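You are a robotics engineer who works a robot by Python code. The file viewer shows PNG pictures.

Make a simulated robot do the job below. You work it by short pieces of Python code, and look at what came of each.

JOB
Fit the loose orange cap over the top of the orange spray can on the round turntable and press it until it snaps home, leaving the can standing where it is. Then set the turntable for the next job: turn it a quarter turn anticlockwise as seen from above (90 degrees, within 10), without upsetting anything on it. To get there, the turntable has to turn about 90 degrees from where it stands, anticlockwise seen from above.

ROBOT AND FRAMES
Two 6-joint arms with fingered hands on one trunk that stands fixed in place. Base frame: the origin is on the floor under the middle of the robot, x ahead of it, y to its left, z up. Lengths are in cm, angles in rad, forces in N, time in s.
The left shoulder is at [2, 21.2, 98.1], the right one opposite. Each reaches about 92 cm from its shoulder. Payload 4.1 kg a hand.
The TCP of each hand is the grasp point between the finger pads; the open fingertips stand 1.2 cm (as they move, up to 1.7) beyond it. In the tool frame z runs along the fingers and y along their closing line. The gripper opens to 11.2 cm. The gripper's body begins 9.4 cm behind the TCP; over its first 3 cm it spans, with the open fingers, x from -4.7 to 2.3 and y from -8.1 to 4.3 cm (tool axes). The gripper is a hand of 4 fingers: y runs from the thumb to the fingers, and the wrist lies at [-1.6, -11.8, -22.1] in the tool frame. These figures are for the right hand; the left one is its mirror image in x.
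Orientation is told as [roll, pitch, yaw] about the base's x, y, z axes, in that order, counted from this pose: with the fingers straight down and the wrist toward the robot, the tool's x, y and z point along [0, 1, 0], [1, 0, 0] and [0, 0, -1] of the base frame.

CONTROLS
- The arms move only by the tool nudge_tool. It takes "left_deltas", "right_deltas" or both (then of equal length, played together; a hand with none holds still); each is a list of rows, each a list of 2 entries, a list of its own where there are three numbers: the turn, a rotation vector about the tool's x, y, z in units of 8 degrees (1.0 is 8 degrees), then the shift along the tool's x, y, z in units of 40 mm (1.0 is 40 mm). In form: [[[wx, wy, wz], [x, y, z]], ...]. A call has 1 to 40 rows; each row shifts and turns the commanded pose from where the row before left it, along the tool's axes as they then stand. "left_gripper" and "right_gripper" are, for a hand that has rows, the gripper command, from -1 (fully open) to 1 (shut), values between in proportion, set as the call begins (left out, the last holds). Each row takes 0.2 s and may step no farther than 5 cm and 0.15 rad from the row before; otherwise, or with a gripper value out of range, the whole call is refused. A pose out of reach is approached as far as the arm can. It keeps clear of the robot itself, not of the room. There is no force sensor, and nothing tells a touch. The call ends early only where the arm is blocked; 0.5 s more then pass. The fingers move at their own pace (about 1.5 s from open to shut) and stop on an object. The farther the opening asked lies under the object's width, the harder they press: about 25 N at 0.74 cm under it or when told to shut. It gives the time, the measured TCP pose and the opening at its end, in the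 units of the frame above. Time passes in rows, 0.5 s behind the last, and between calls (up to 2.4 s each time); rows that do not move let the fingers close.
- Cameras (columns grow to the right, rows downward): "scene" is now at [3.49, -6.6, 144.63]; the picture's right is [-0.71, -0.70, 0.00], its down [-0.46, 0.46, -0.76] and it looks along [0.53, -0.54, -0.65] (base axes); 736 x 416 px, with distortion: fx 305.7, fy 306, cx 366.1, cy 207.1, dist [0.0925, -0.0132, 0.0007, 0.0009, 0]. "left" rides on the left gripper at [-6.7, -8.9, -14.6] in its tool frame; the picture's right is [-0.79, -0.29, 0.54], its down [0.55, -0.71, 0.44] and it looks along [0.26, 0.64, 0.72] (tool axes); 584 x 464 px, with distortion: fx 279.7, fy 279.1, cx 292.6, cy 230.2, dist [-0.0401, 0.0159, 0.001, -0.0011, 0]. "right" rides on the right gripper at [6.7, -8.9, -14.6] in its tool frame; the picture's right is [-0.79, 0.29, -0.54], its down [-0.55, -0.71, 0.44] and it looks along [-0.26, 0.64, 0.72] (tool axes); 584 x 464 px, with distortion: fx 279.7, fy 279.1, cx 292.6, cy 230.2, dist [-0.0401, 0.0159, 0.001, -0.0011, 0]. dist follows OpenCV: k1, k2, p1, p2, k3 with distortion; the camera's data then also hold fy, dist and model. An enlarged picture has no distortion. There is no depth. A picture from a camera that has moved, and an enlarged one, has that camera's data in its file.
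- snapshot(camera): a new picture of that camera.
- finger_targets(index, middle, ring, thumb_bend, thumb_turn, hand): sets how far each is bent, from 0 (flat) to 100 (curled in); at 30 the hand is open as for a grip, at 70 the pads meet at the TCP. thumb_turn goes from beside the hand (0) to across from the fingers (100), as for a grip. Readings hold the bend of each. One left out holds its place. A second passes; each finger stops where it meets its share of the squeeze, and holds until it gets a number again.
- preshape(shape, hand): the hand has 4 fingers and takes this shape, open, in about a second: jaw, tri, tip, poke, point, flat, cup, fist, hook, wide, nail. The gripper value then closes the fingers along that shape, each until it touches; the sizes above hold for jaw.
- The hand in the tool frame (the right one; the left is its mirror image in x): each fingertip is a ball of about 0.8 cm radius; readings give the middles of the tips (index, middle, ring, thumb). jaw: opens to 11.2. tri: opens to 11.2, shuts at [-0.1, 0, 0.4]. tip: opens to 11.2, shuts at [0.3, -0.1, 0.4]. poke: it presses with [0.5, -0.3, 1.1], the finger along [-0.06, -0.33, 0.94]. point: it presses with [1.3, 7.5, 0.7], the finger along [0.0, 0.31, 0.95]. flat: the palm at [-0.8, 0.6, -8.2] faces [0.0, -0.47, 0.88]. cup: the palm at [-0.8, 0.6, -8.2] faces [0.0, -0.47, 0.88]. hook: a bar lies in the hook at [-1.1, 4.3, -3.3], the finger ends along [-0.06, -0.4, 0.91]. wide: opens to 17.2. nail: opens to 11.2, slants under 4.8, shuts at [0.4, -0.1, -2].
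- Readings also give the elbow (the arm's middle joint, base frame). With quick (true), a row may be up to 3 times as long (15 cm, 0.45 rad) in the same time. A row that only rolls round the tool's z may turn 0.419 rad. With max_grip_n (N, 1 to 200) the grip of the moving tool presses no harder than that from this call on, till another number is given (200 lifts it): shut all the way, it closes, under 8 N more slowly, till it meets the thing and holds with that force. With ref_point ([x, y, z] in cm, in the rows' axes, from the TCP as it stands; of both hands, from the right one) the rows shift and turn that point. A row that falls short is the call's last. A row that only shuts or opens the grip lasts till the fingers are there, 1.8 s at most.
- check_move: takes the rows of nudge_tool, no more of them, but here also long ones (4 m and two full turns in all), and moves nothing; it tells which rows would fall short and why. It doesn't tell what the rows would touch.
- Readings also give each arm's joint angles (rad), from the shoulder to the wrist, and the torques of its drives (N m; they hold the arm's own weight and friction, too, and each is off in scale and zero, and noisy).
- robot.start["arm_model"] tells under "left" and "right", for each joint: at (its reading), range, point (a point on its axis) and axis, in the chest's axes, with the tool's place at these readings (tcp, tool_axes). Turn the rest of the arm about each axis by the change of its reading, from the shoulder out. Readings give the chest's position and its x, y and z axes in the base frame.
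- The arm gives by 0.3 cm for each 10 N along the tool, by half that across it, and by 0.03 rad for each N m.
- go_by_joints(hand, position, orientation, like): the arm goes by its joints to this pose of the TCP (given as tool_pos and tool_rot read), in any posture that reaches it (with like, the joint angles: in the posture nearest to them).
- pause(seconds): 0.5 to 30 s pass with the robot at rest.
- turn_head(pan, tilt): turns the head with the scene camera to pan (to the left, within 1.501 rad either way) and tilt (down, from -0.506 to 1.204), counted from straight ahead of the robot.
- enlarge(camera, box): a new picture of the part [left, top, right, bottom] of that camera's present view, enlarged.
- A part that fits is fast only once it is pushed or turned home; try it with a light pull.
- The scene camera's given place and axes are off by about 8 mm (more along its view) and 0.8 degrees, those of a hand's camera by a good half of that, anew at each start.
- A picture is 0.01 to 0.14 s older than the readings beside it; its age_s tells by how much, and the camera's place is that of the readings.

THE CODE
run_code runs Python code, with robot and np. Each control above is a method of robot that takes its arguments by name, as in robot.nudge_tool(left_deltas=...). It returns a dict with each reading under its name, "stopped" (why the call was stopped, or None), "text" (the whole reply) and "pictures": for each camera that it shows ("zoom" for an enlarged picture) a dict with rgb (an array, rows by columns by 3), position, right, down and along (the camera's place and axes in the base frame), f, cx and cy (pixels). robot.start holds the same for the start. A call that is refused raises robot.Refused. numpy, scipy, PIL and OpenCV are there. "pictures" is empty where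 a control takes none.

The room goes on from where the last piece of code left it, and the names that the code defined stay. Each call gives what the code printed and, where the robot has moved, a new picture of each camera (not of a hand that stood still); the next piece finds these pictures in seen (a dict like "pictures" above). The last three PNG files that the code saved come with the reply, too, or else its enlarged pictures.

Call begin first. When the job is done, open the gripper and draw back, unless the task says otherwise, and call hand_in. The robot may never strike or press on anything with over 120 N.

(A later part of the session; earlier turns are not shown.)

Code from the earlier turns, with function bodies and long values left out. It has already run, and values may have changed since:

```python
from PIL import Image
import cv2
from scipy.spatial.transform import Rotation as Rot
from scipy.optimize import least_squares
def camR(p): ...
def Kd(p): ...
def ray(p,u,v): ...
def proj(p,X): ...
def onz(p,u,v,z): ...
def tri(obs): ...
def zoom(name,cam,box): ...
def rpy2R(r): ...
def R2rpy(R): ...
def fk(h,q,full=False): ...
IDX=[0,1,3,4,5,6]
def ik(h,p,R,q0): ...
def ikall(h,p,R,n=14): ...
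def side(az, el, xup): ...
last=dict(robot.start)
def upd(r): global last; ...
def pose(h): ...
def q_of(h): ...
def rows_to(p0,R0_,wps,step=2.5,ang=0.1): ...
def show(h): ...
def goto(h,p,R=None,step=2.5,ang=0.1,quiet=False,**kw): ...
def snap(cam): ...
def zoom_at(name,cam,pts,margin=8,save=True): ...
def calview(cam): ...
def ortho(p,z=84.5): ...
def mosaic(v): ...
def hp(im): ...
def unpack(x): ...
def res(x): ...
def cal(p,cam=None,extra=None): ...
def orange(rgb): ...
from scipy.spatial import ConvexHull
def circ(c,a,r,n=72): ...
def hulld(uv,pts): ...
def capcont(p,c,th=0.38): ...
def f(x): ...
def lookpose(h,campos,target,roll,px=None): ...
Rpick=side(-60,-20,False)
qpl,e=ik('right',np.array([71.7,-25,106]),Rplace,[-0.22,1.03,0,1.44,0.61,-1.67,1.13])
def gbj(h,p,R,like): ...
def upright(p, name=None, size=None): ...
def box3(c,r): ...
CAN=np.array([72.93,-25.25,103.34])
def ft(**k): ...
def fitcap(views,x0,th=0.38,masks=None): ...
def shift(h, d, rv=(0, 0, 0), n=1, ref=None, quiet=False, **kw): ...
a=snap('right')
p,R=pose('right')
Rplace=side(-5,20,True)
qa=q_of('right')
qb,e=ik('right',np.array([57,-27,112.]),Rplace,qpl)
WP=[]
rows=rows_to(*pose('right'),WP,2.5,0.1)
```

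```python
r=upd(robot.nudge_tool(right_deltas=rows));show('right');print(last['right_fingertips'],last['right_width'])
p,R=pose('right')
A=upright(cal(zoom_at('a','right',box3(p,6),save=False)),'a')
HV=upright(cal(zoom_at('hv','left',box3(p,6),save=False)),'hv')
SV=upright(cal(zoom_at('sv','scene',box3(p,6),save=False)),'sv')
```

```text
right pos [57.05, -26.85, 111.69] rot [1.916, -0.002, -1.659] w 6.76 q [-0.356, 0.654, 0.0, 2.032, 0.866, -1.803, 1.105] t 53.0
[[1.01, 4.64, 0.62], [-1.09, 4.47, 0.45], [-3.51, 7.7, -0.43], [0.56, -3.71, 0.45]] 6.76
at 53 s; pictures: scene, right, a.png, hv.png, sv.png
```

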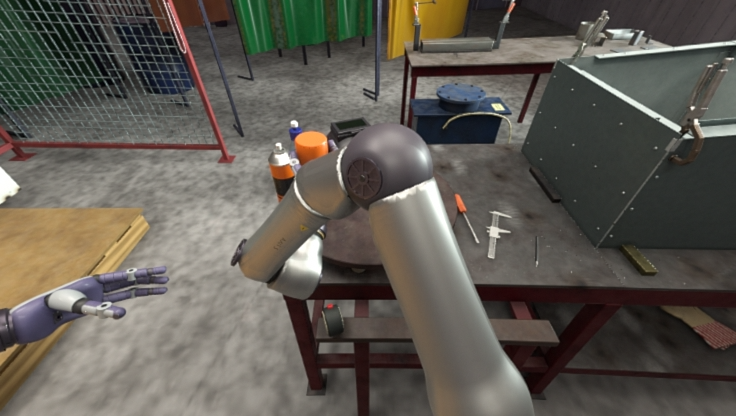

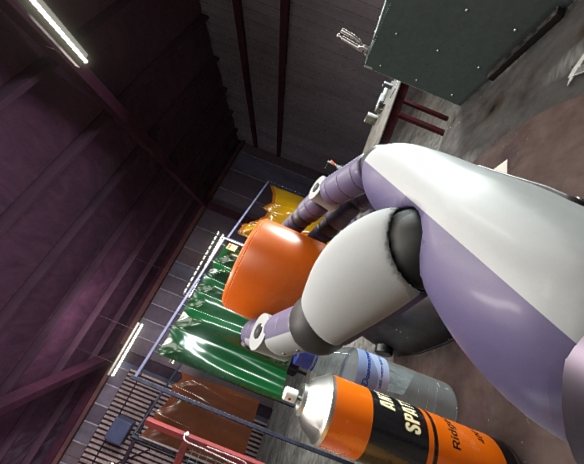

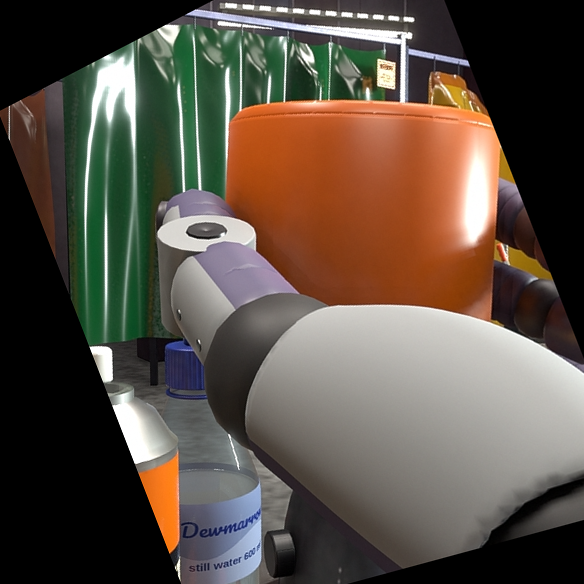

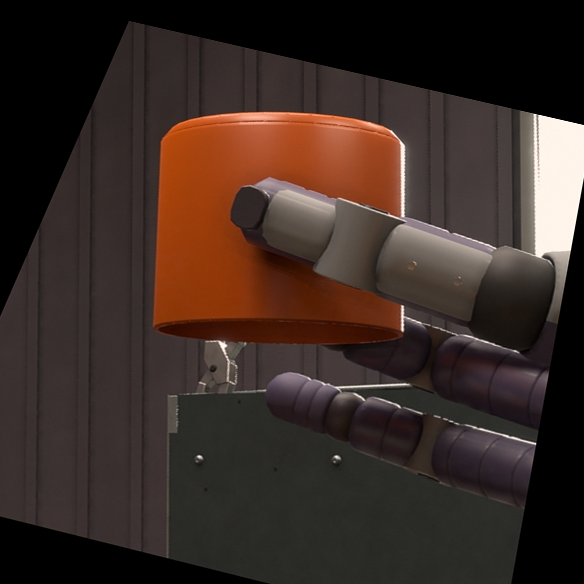

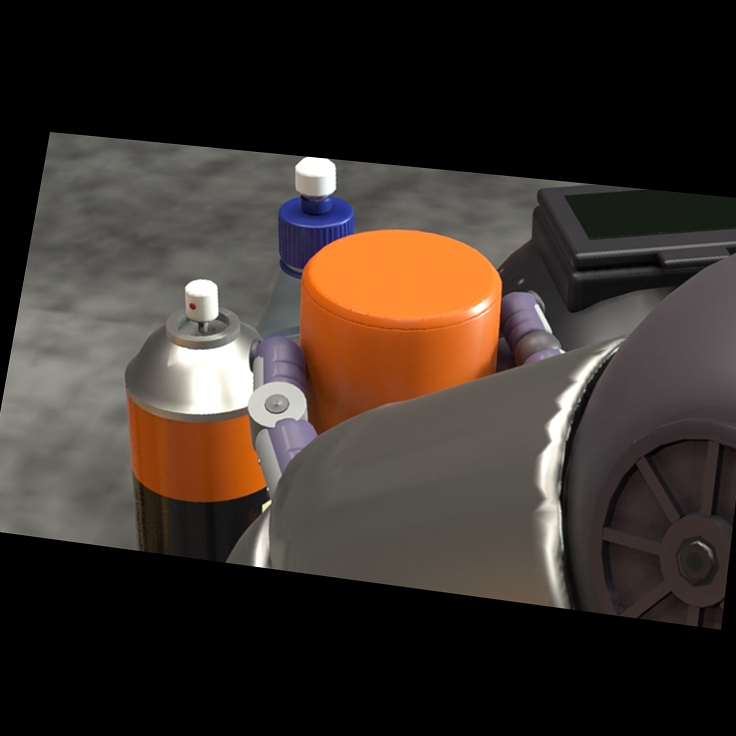

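```python
def capmodel(x,sh):
    a=np.array([x[3],x[4],1.]);a/=np.linalg.norm(a);c=np.array(x[:3])
    return np.vstack([circ(c,a,sh[0]),circ(c+a*sh[1],a,sh[2]),circ(c+a*sh[3],a,sh[4])])
def redness(rgb):
    f=cv2.GaussianBlur(rgb.astype('f4'),(0,0),0.7);return f[...,0]-0.5*f[...,1]-0.5*f[...,2]
from scipy.ndimage import map_coordinates
def edges(p,X,rng=8,n=160):
    uv=proj(p,X);h=uv[ConvexHull(uv).vertices];h=np.vstack([h,h[:1]])
    L=np.r_[0,np.cumsum(np.linalg.norm(np.diff(h,axis=0),axis=1))];s=np.linspace(0,L[-1],n,endpoint=False)
    P_=np.c_[np.interp(s,L,h[:,0]),np.interp(s,L,h[:,1])];T=np.roll(P_,-1,0)-np.roll(P_,1,0);N=np.c_[T[:,1],-T[:,0]];N/=np.linalg.norm(N,axis=1)[:,None]
    if ((P_-P_.mean(0))*N).sum()<0:N=-N
    red=redness(p['rgb']);org=orange(p['rgb']);t=np.arange(-rng,rng+.1,.5);out=[]
    for a,nn in zip(P_,N):
        S=a+np.outer(t,nn);v=map_coordinates(red,[S[:,1],S[:,0]],order=1);g=-np.gradient(v);i=g.argmax()
        ins=a+nn*(t[i]-4);ou=a+nn*(t[i]+4)
        oi,oo=[map_coordinates(org,[[w[1]],[w[0]]],order=1)[0] for w in (ins,ou)]
        bl=map_coordinates(p['rgb'].sum(2),[[ou[1]],[ou[0]]],order=0)[0]
        if 1<i<len(t)-2 and g[i]>3 and oi>0.33 and oo<0.3 and bl>0: out.append(S[i])
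    return np.array(out)
SH=np.array([3.29,4.8,3.2,5.2,2.9])
def fitheld(views,x0,free=False,name='fit'):
    global SH
    x=np.r_[x0,SH,np.zeros(2*len(views))]
    for rng in (22,10,5):
        E=[edges(p,capmodel(x,x[5:10]),rng) for p in views]
        def f(x):
            X=capmodel(x,x[5:10]);o=x[10:].reshape(-1,2);sc=[np.linalg.norm(x[:3]-p['position'])/p['f'] for p in views]
            return np.r_[np.concatenate([hulld(proj(p,X)+oo/s_,e) for p,e,oo,s_ in zip(views,E,o,sc)]),(x[5:10]-SH)/(0.1 if free else 0.002),x[10:]/0.05]
        r=least_squares(f,x,loss='cauchy',f_scale=max(1,rng/5));x=r.x
    ims=[]
    for p,e,oo in zip(views,E,x[10:].reshape(-1,2)):
        im=p['rgb'].copy();uv=proj(p,capmodel(x,x[5:10]))+oo*p['f']/np.linalg.norm(x[:3]-p['position'])
        for k in range(3): cv2.polylines(im,[np.int32(uv[72*k:72*k+72]*8)],True,(0,255,255),1,cv2.LINE_AA,3)
        for a in e: cv2.circle(im,tuple(np.int32(a)),2,(0,255,0),-1)
        ims.append(cv2.resize(im,(584,584)))
    Image.fromarray(np.hstack(ims)).save(name+'.png')
    print('mouth',x[:3],'tilt deg (top toward x,y)',np.degrees(x[3:5]),'shape',x[5:10],'offs',x[10:],'med',np.median(np.abs(r.fun)))
    return x
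p,R=pose('right')
x=fitheld([A,HV,SV],np.r_[p+[0.2,-0.4,-2.3],0,0],True)
```

```text
mouth [ 57.749 -27.623 109.73 ] tilt deg (top toward x,y) [-1.374 -1.376] shape [3.286 5.085 3.242 5.384 2.982] offs [-0.018  0.009 -0.027 -0.003 -0.269  0.01 ] med 0.2825189445607066
at 53 s; pictures: fit.png
```

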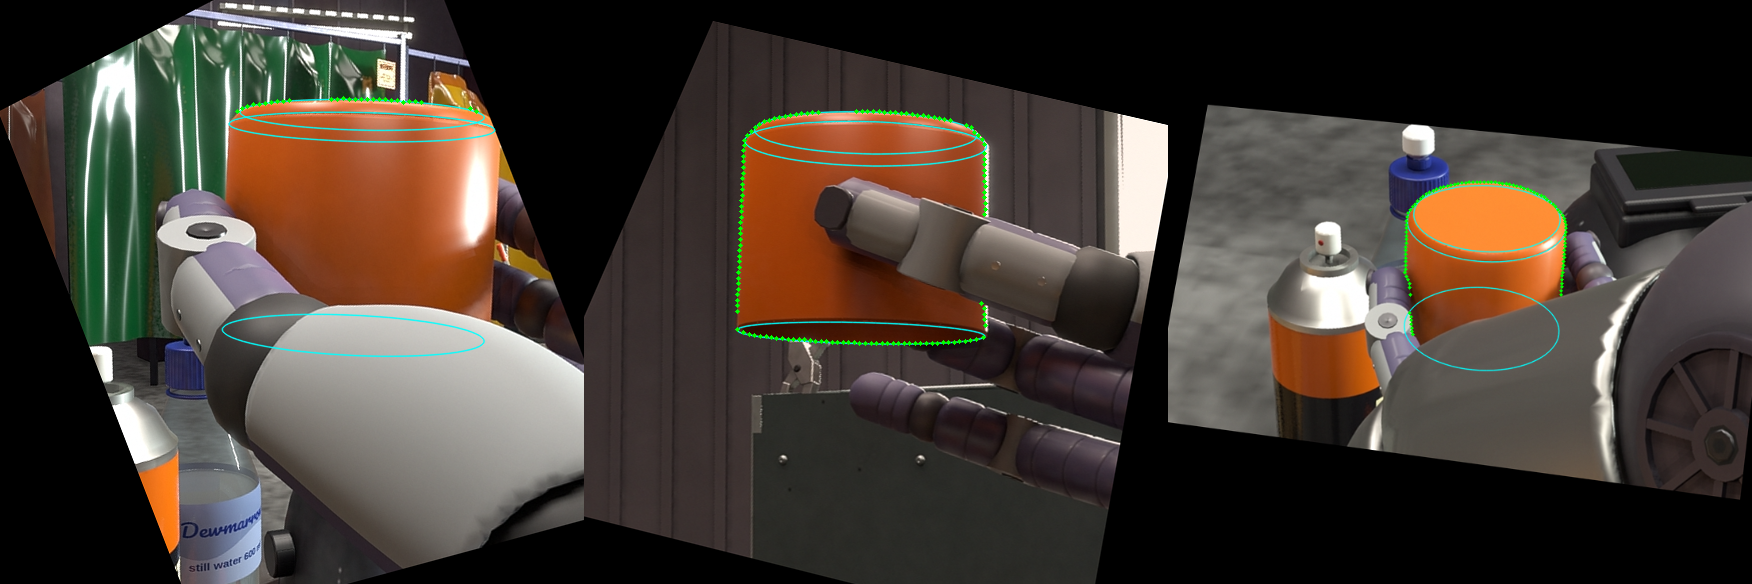

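```python
SH=x[5:10].copy()
m=x[:3]+[0,0.08,0]
tgt=np.array([CAN[0],CAN[1],109.2])
shift('right',tgt-m,rv=(-1.2,1.37,0),n=14,ref=m)
def look3(mz):
    c=np.array([CAN[0],CAN[1],(mz+5.4+101.5)/2]);h=(mz+5.4-101.5)/2
    B=np.vstack([circ(c+[0,0,h],[0,0,1],4.2,12),circ(c-[0,0,h],[0,0,1],4.2,12)])
    return [upright(cal(zoom_at('v'+k,k,B,margin=3,save=False))) for k in ('right','left','scene')]
def side3(Vs,name='v3'): Image.fromarray(np.hstack([cv2.resize(v['rgb'],(584,584)) for v in Vs])).save(name+'.png')
Vs=look3(109.2);side3(Vs)
x=fitheld(Vs,np.r_[tgt,0,0])
```

```text
right pos [72.25, -24.59, 111.24] rot [1.897, -0.026, -1.655] w 6.76 q [-0.293, 0.906, 0.0, 1.401, 0.784, -1.506, 0.82] t 56.2
mouth [ 72.954 -25.189 109.372] tilt deg (top toward x,y) [-0.06  -0.571] shape [3.286 5.084 3.242 5.306 2.982] offs [ 0.026 -0.022  0.029  0.054 -0.04  -0.014] med 0.22266004607291734
at 56 s; pictures: scene, right, v3.png, fit.png
```

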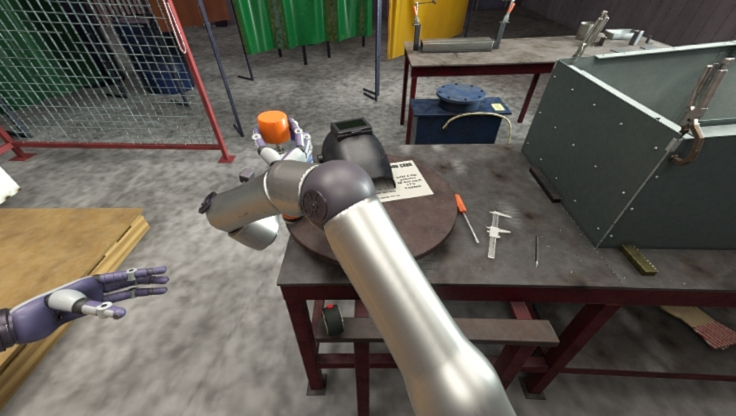

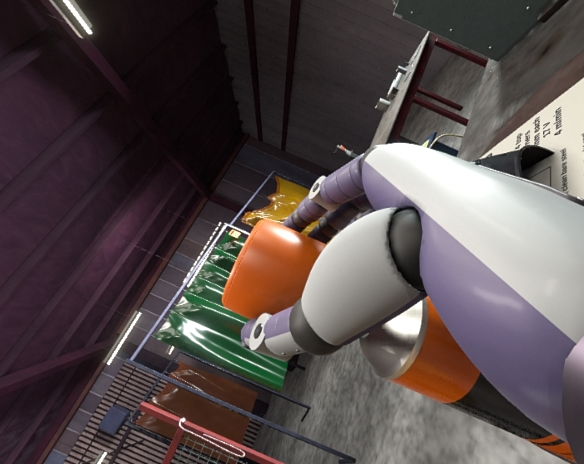

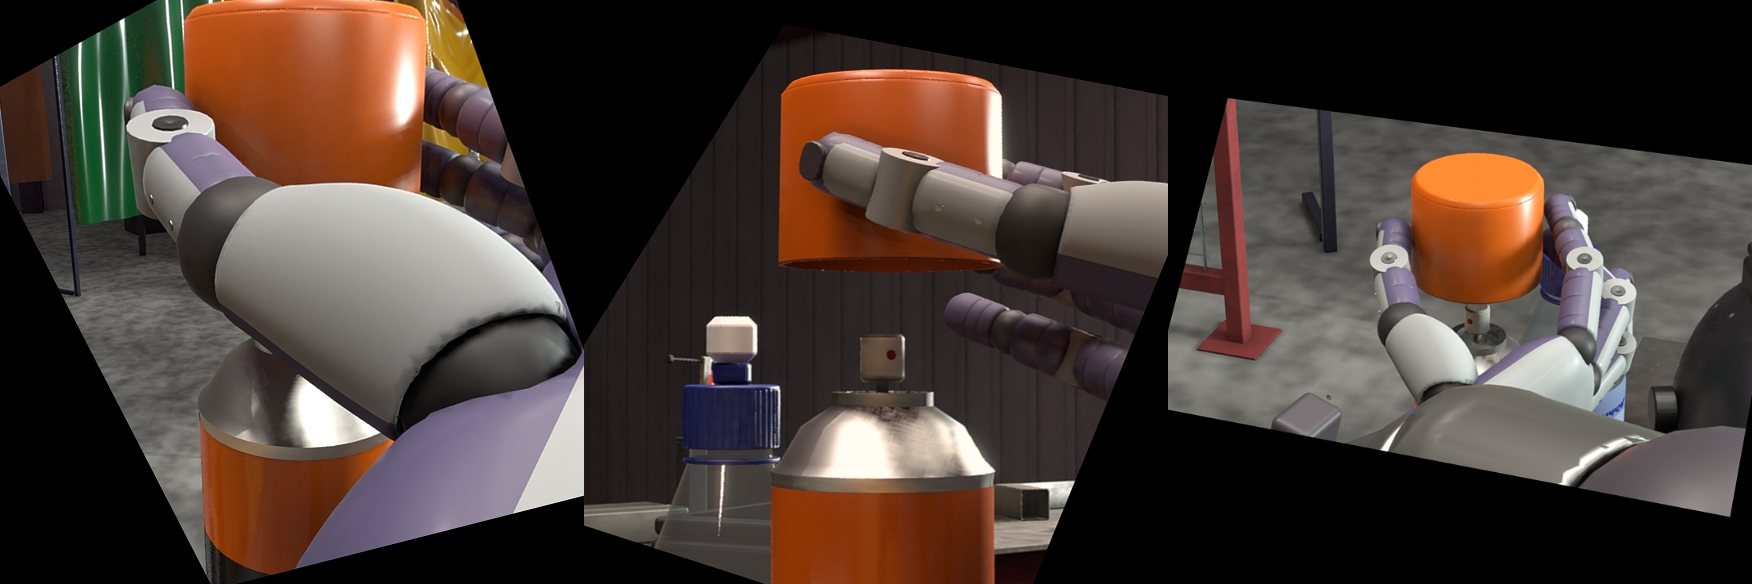

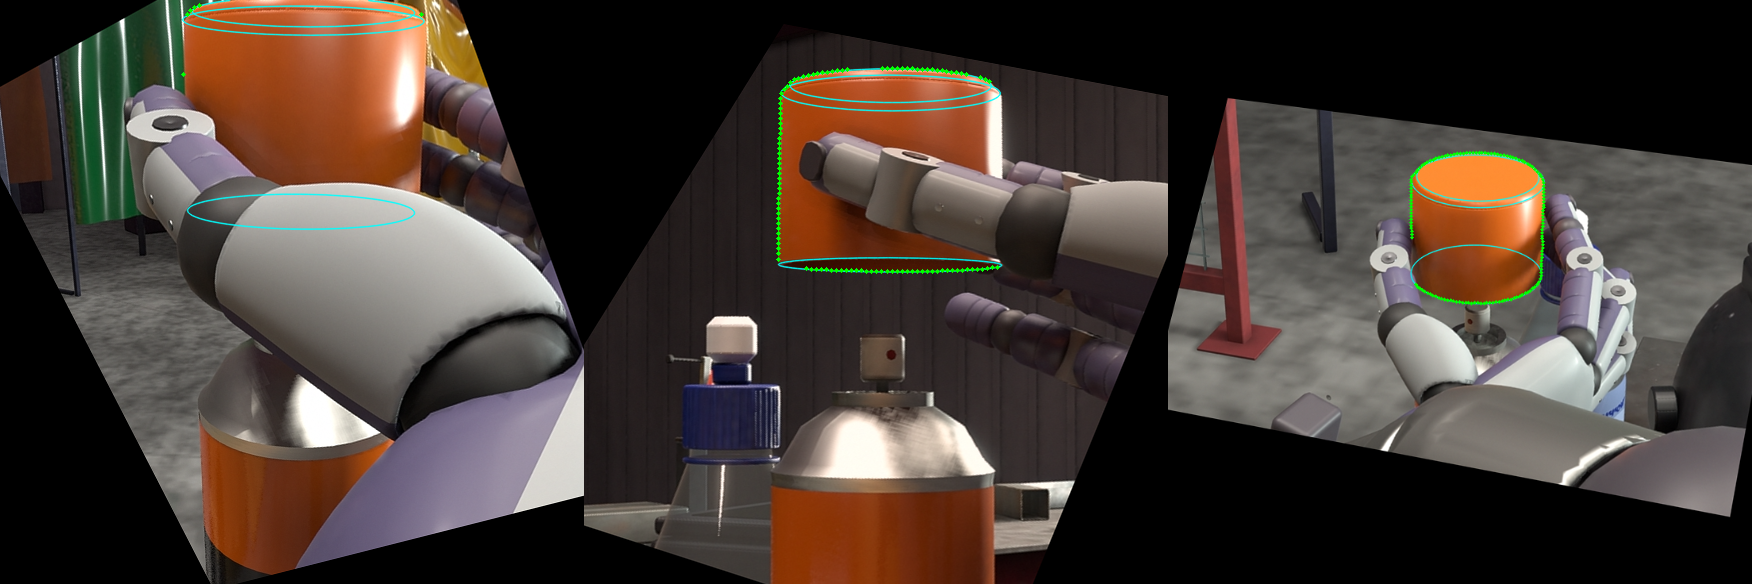

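```python
k=736/584
print('dot',tri([(Vs[2],(1469.5-1168)*k,322*k),(Vs[1],891-584,355)]))
def lat(p,u,v,X):
    o,w=ray(p,u,v);d=np.linalg.norm(X[:2]-o[:2]);Y=o+w*d/np.linalg.norm(w[:2]);return Y
print('left: can',lat(Vs[1],883-584,475,CAN),'cap',lat(Vs[1],890.5-584,264,CAN))
print('scene: nozzle',lat(Vs[2],(1477-1168)*k,322*k,CAN),'cap',lat(Vs[2],(1476.5-1168)*k,274*k,CAN))
def overlay(Vs,Xs,name):
    ims=[]
    for p in Vs:
        im=p['rgb'].copy()
        for X in Xs: cv2.polylines(im,[np.int32(proj(p,X)*8)],True,(0,255,255),1,cv2.LINE_AA,3)
        ims.append(cv2.resize(im,(584,584)))
    Image.fromarray(np.hstack(ims)).save(name+'.png')
overlay(Vs,[circ(CAN,[0,0,1],3.29),circ(CAN+[0,0,2.32],[0,0,1],1.52),circ(CAN+[0,0,4.05],[0,0,1],.66)],'ov')
```

```text
dot (array([ 72.778, -24.777, 106.693]), [0.04, 0.04])
left: can [ 73.128 -25.189 103.135] cap [ 72.915 -25.254 109.346]
scene: nozzle [ 72.941 -25.211 106.586] cap [ 72.952 -25.174 109.335]
at 56 s; pictures: ov.png
```

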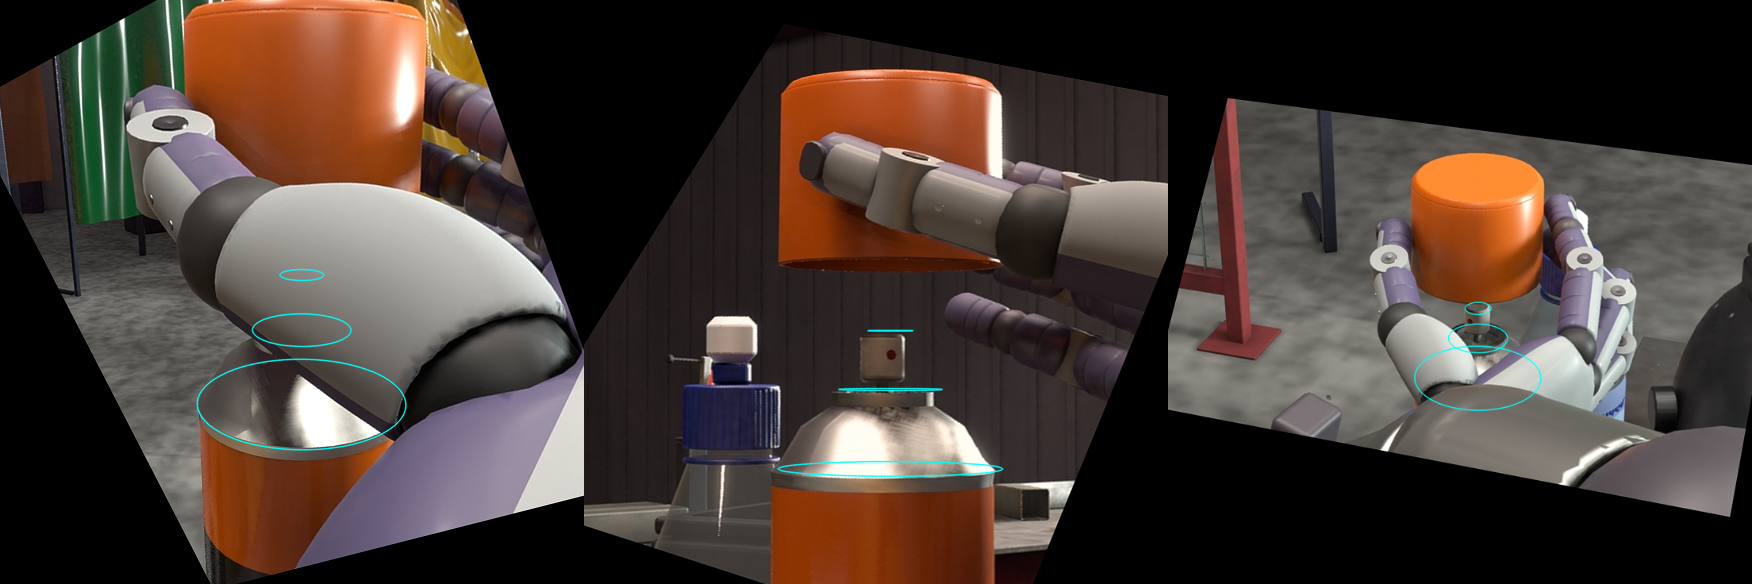

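```python
CAN=np.array([73.17,-25.3,103.2])
m=x[:3].copy()
shift('right',[0.25,-0.1,0],rv=(-0.4,0,0),n=2,ref=m)
shift('right',[0,0,-4.6],n=10)
Vs=look3(104.8);side3(Vs)
x=fitheld(Vs,np.r_[CAN+[0,0,1.55],0,0]);print(last['right_fingertips'])
```

```text
right pos [72.54, -24.62, 111.37] rot [1.897, -0.026, -1.655] w 6.76 q [-0.29, 0.909, 0.0, 1.391, 0.78, -1.499, 0.817] t 57.0
right pos [72.54, -24.77, 106.65] rot [1.897, -0.028, -1.654] w 6.76 q [-0.262, 0.99, 0.0, 1.407, 0.757, -1.553, 0.897] t 59.3
mouth [ 73.164 -25.464 104.601] tilt deg (top toward x,y) [ 0.8   -0.464] shape [3.286 5.084 3.242 5.351 2.982] offs [-0.002 -0.2    0.022  0.01  -0.164 -0.01 ] med 0.267813040103988
[[1.01, 4.64, 0.62], [-1.09, 4.47, 0.45], [-3.51, 7.7, -0.43], [0.56, -3.71, 0.45]]
at 59 s; pictures: scene, right, v3.png, fit.png
```

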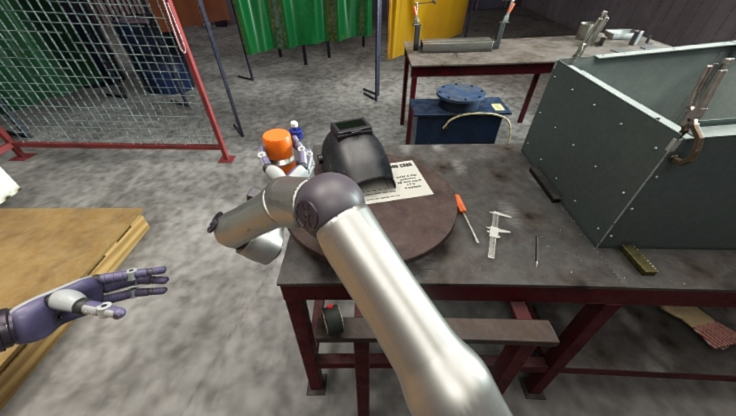

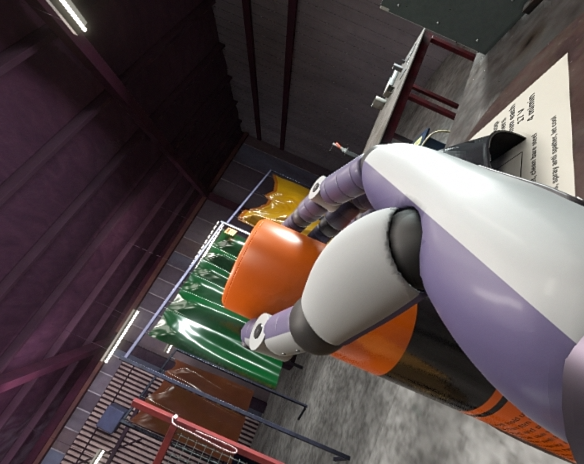

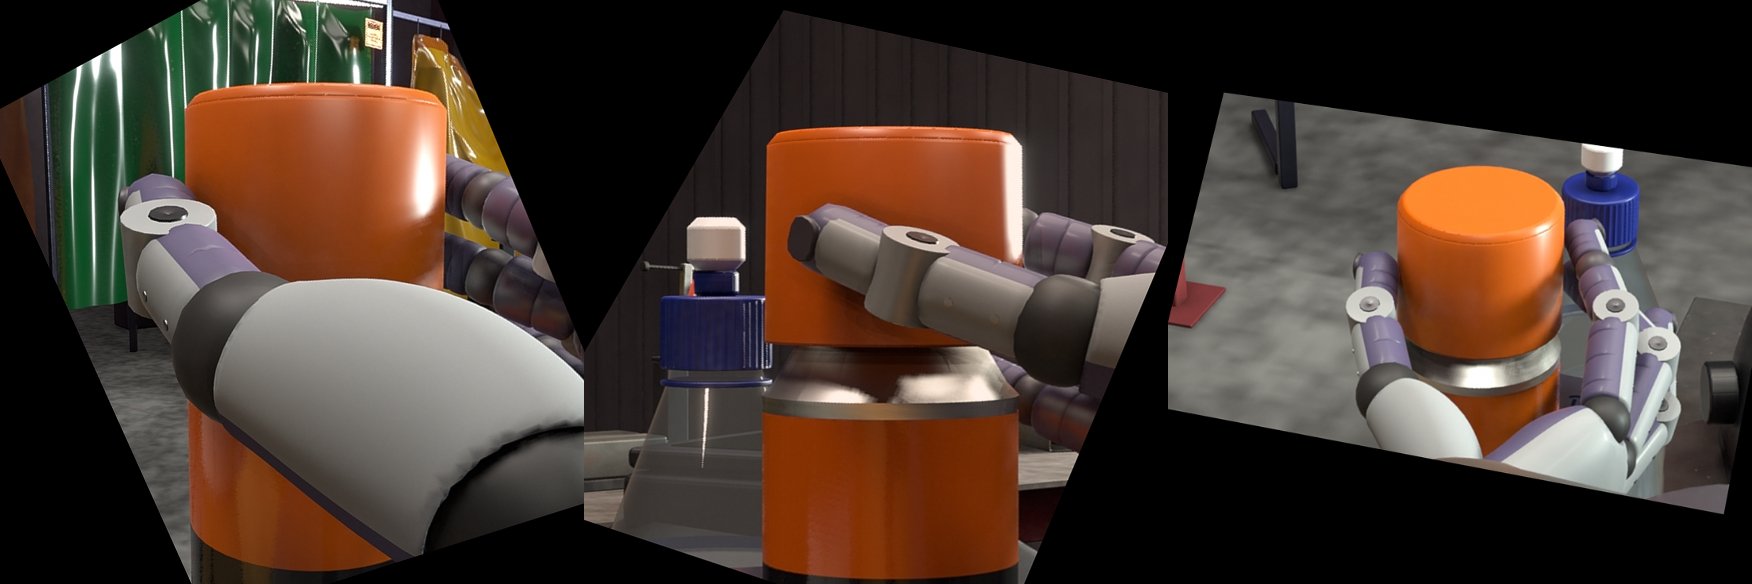

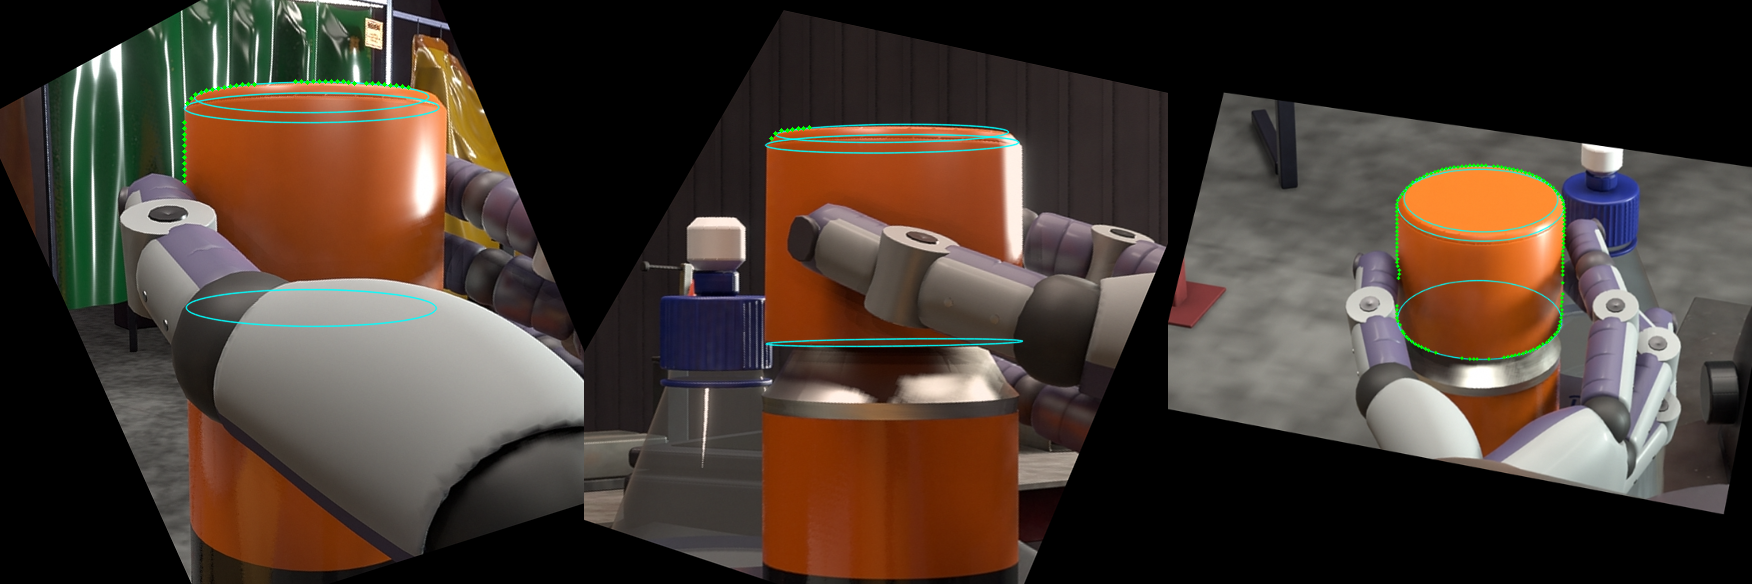

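```python
shift('right',[0.08,0.04,0],n=1,quiet=True)
shift('right',[0,0,-0.9],n=5)
Vs=look3(103.7);side3(Vs);print(last['right_fingertips'],last['right_joint torques'])
```

```text
right pos [72.59, -24.79, 105.7] rot [1.897, -0.026, -1.655] w 6.76 q [-0.257, 1.007, 0.0, 1.403, 0.752, -1.56, 0.909] t 61.3
[[1.01, 4.64, 0.62], [-1.09, 4.47, 0.45], [-3.51, 7.7, -0.43], [0.56, -3.71, 0.45]] [-7.28, -20.97, 0.27, -4.93, -1.46, -1.07, -0.02]
at 61 s; pictures: scene, right, v3.png
```

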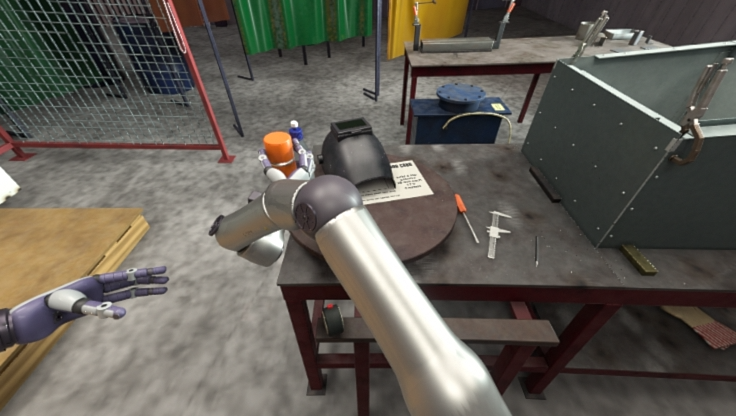

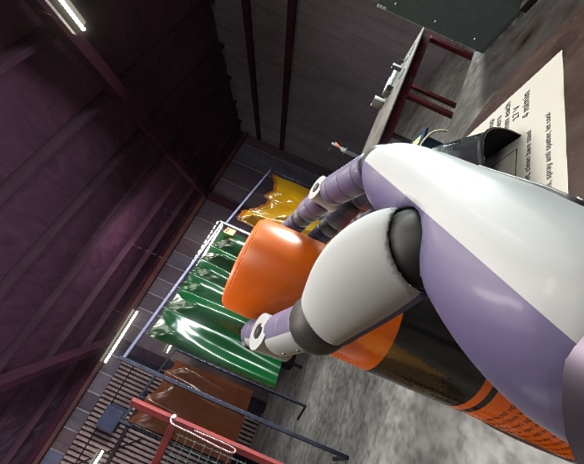

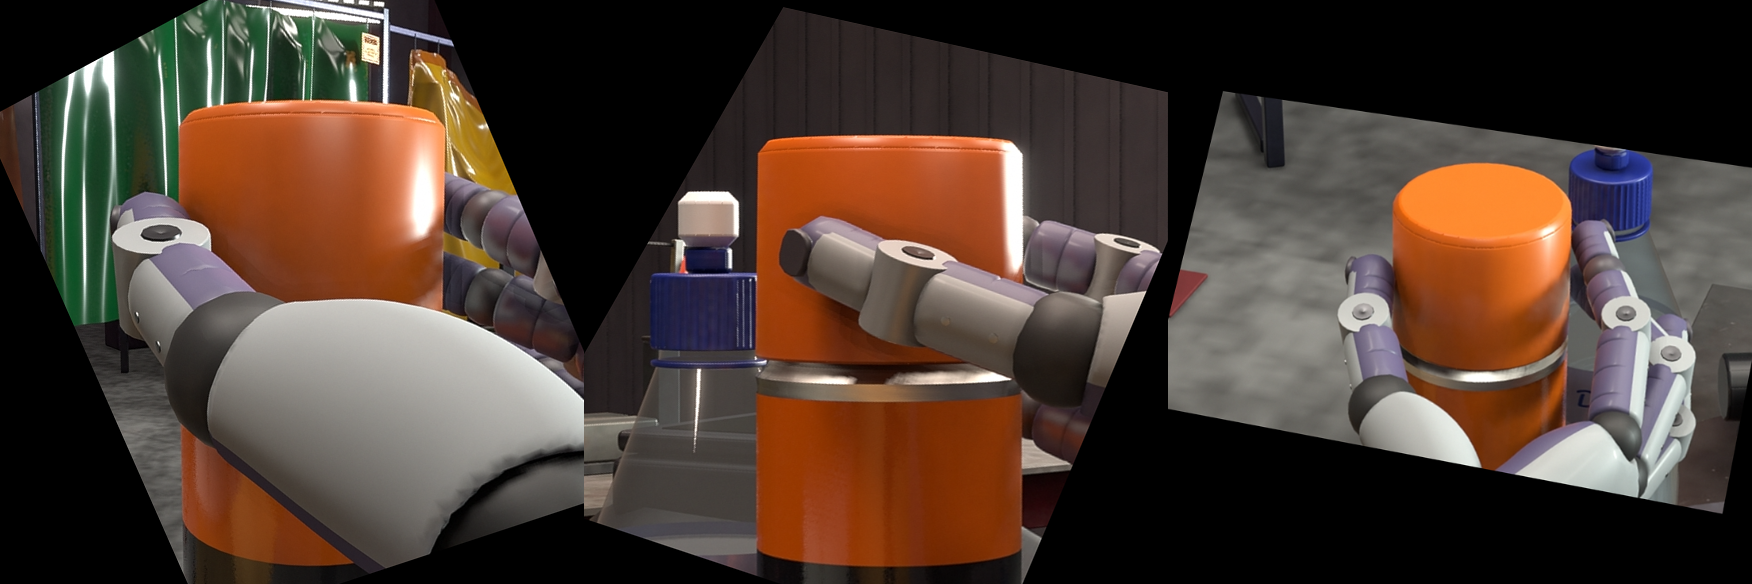

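```python
def gapview(name=None):
    B=np.vstack([circ(CAN+[0,0,1.5],[0,0,1],4.0,12),circ(CAN-[0,0,1.5],[0,0,1],4.0,12)])
    return upright(cal(zoom_at('g','left',B,margin=2,save=False)),name)
G=[gapview()]
for i in range(2):
    shift('right',[0,0,-0.25],n=2);print(last['right_fingertips'],last['right_joint torques'],last['right_width']);G.append(gapview())
side3(G,'gaps')
```

```text
right pos [72.58, -24.67, 105.48] rot [1.897, -0.026, -1.655] w 6.76 q [-0.255, 1.012, 0.0, 1.403, 0.752, -1.564, 0.915] t 61.9
[[1.01, 4.64, 0.62], [-1.09, 4.47, 0.45], [-3.51, 7.7, -0.43], [0.56, -3.71, 0.45]] [-6.54, -20.21, 0.17, -5.34, -1.61, -1.08, -0.06] 6.76
right pos [72.61, -24.68, 105.35] rot [1.899, -0.027, -1.656] w 6.76 q [-0.253, 1.014, 0.0, 1.403, 0.75, -1.567, 0.916] t 62.5
[[1.01, 4.64, 0.62], [-1.09, 4.47, 0.45], [-3.51, 7.7, -0.43], [0.56, -3.71, 0.45]] [-6.18, -19.37, 0.3, -4.88, -1.38, -0.81, -0.06] 6.76
at 62 s; pictures: scene, right, gaps.png
```

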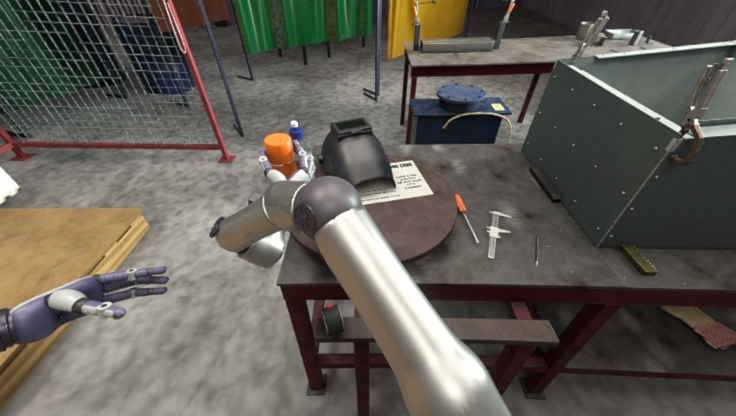

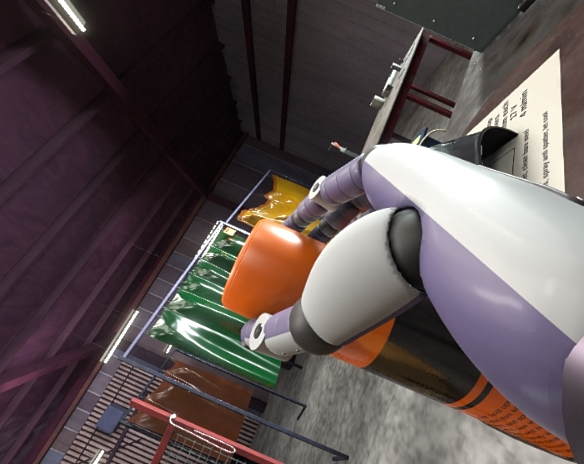

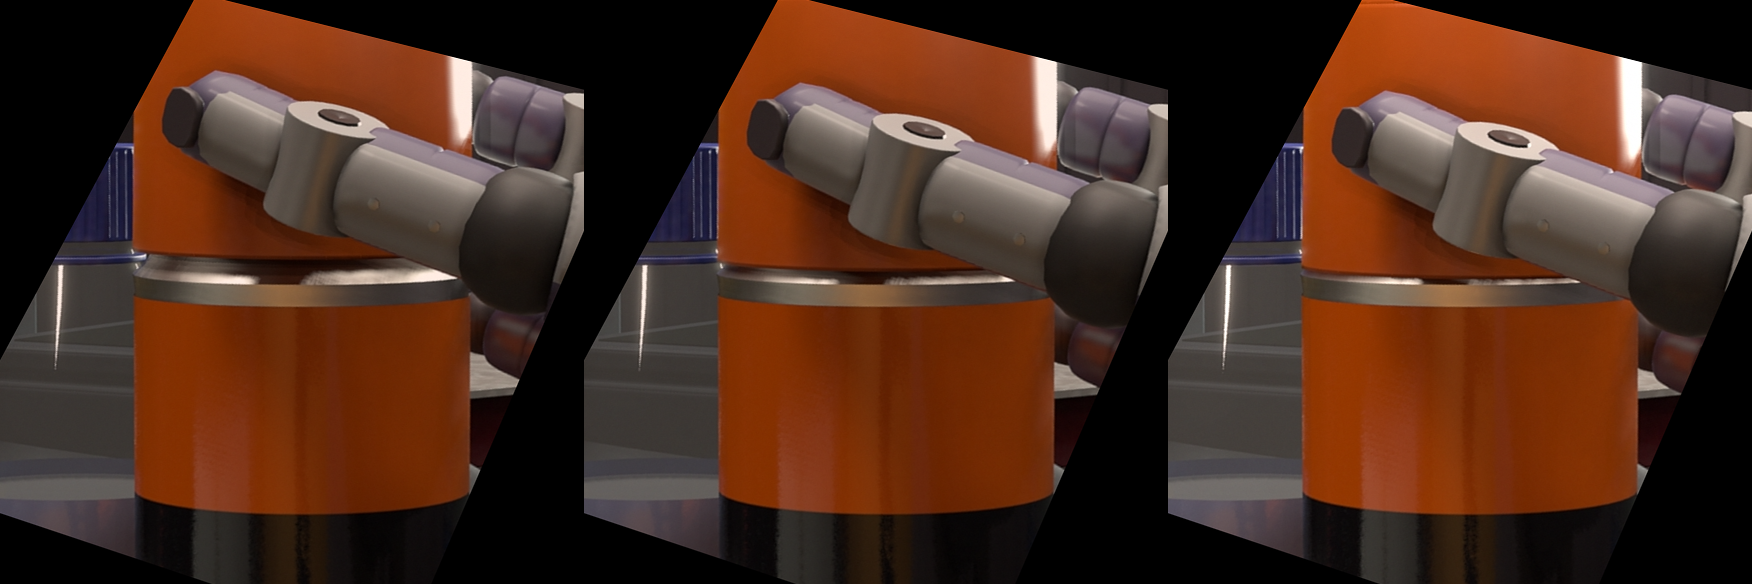

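```python
G=[G[-1]]
for i in range(2):
    shift('right',[0,0,-0.2],n=2);print(last['right_fingertips'],last['right_joint torques'],last['right_width']);G.append(gapview())
side3(G,'gaps')
```

```text
right pos [72.49, -24.75, 105.24] rot [1.901, -0.029, -1.656] w 6.76 q [-0.253, 1.018, 0.0, 1.403, 0.749, -1.569, 0.918] t 63.0
[[1.01, 4.64, 0.62], [-1.14, 4.37, 0.45], [-3.51, 7.7, -0.43], [0.52, -3.7, 0.54]] [-5.34, -17.56, 0.2, -4.05, -0.84, -0.41, -0.1] 6.76
right pos [72.49, -24.78, 105.2] rot [1.9, -0.032, -1.655] w 6.76 q [-0.251, 1.019, 0.0, 1.401, 0.745, -1.571, 0.92] t 63.6
[[1.01, 4.64, 0.62], [-1.14, 4.37, 0.45], [-3.51, 7.7, -0.43], [0.52, -3.7, 0.54]] [-5.13, -16.49, 0.21, -3.58, -0.45, -0.16, -0.11] 6.76
at 64 s; pictures: scene, gaps.png
```

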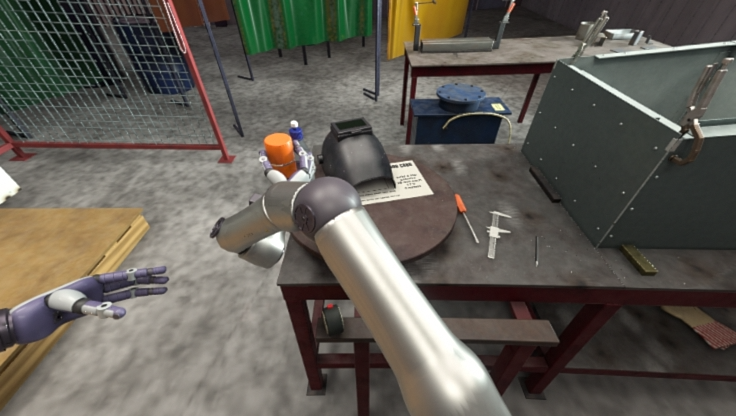

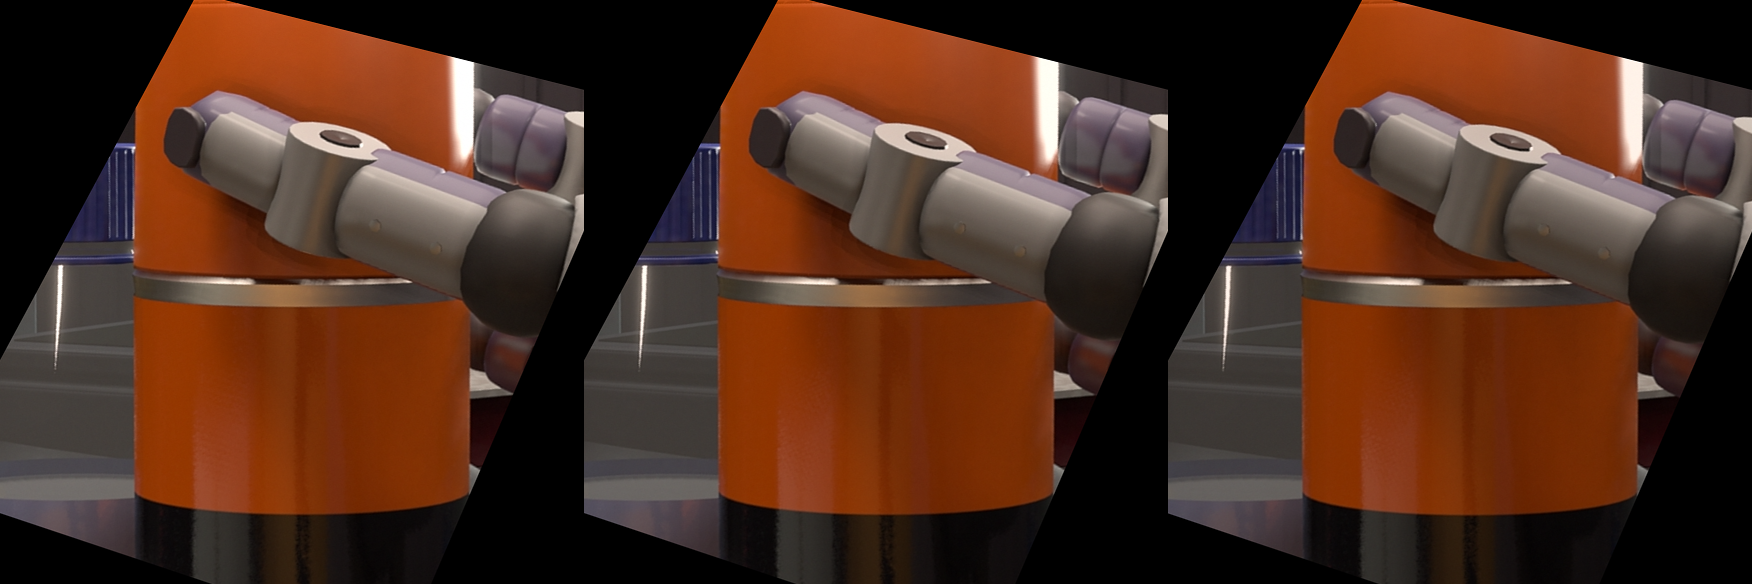

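```python
def jac(h,q,X):
    J=np.zeros((3,7));T0,A0=fk(h,q);loc=A0.T@(np.array(X)-T0)
    for i in IDX:
        d=np.array(q,float);d[i]+=1e-4;T,A_=fk(h,d);J[:,i]=(T+A_@loc-X)/1e-4/100
    return J
def force(h,tau0,X=None):
    q=q_of(h);X=fk(h,q)[0] if X is None else X;J=jac(h,q,X);w=1/np.array([.4,.5,1e9,.3,.1,.1,.05])
    d=np.array(last[h+'_joint torques'])-tau0
    F=np.linalg.lstsq((J*w).T,d*w,rcond=None)[0];return F
tau0=np.array([-6.9,-20.6,0.2,-5.15,-1.53,-1.07,-0.04])
print(force('right',tau0))
G=[G[-1]]
for i in range(2):
    shift('right',[0,0,-0.3],rv=(0,0.15,0),n=2);print(last['right_fingertips'],last['right_width'],force('right',tau0));G.append(gapview())
side3(G,'gaps')
```

```text
[ 0.016 -0.467 -5.607]
right pos [72.47, -24.74, 105.18] rot [1.9, -0.04, -1.658] w 6.75 q [-0.25, 1.025, 0.0, 1.401, 0.742, -1.576, 0.916] t 64.3
[[1.01, 4.64, 0.62], [-1.14, 4.37, 0.45], [-3.51, 7.7, -0.43], [0.79, -3.68, 0.5]] 6.75 [ 0.185 -0.93  -9.689]
right pos [72.56, -24.81, 104.62] rot [1.896, -0.039, -1.657] w 6.52 q [-0.248, 1.031, 0.0, 1.403, 0.742, -1.58, 0.922] t 65.1
[[1.02, 4.59, 0.6], [-1.14, 4.37, 0.45], [-3.51, 7.7, -0.43], [0.76, -3.5, 0.44]] 6.52 [ 0.667  0.102 -6.355]
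at 65 s; pictures: scene, right, gaps.png
```

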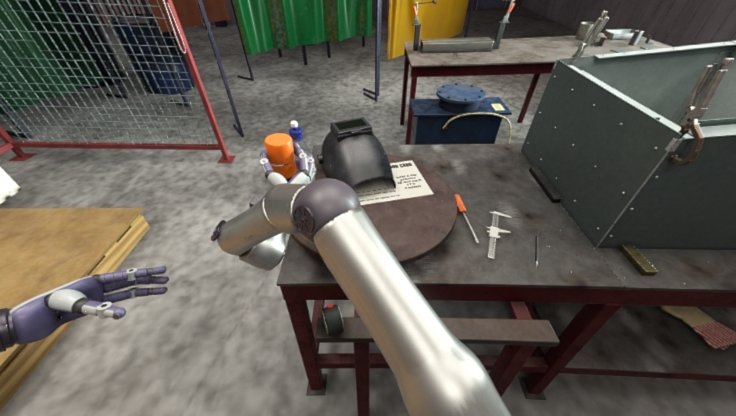

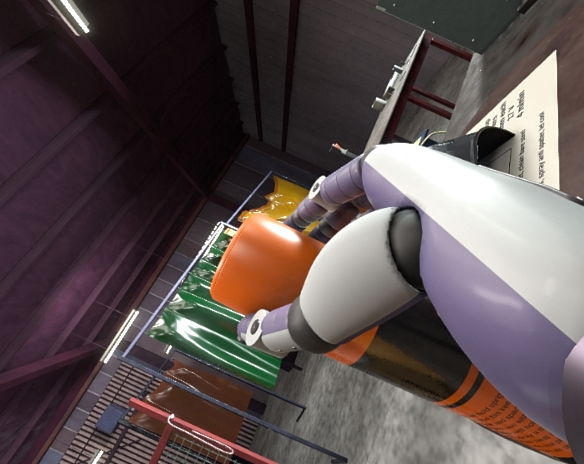

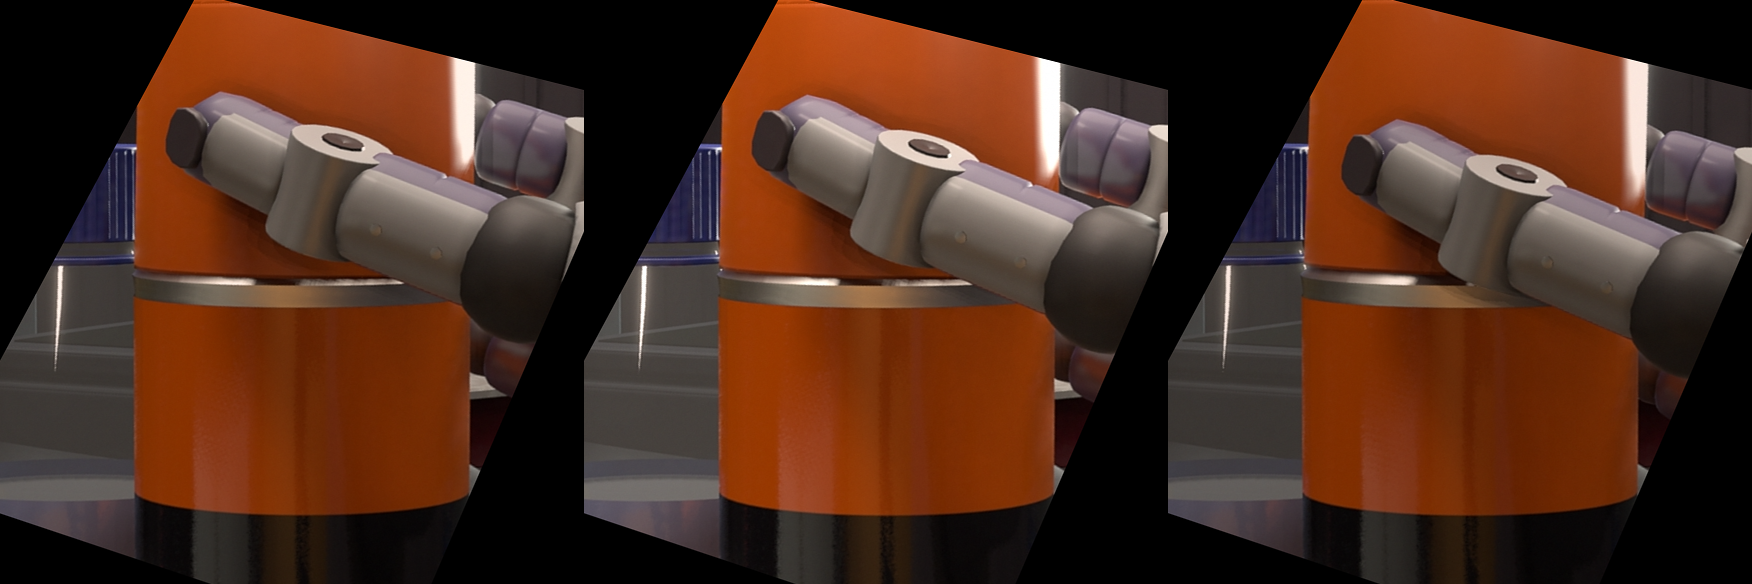

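```python
shift('right',[0,0,0.4],n=2);print(force('right',tau0));G=[gapview()]
z=[[0,0,0],[0,0,0]]
r=upd(robot.nudge_tool(right_deltas=[z]*6,right_gripper=-1));print(last['right_fingertips'],last['right_width']);G.append(gapview())
side3(G,'gaps');Vs=look3(103.3);side3(Vs)
```

```text
right pos [72.59, -24.74, 104.69] rot [1.892, -0.034, -1.655] w 6.51 q [-0.25, 1.025, 0.0, 1.405, 0.747, -1.573, 0.918] t 65.8
[ 0.529 -0.464 -1.418]
[[1.19, 6.22, 0.37], [-1.07, 6.38, 0.33], [-3.42, 6.39, -0.02], [0.02, -6.42, 0.15]] 10.5
at 68 s; pictures: scene, right, gaps.png, v3.png
```

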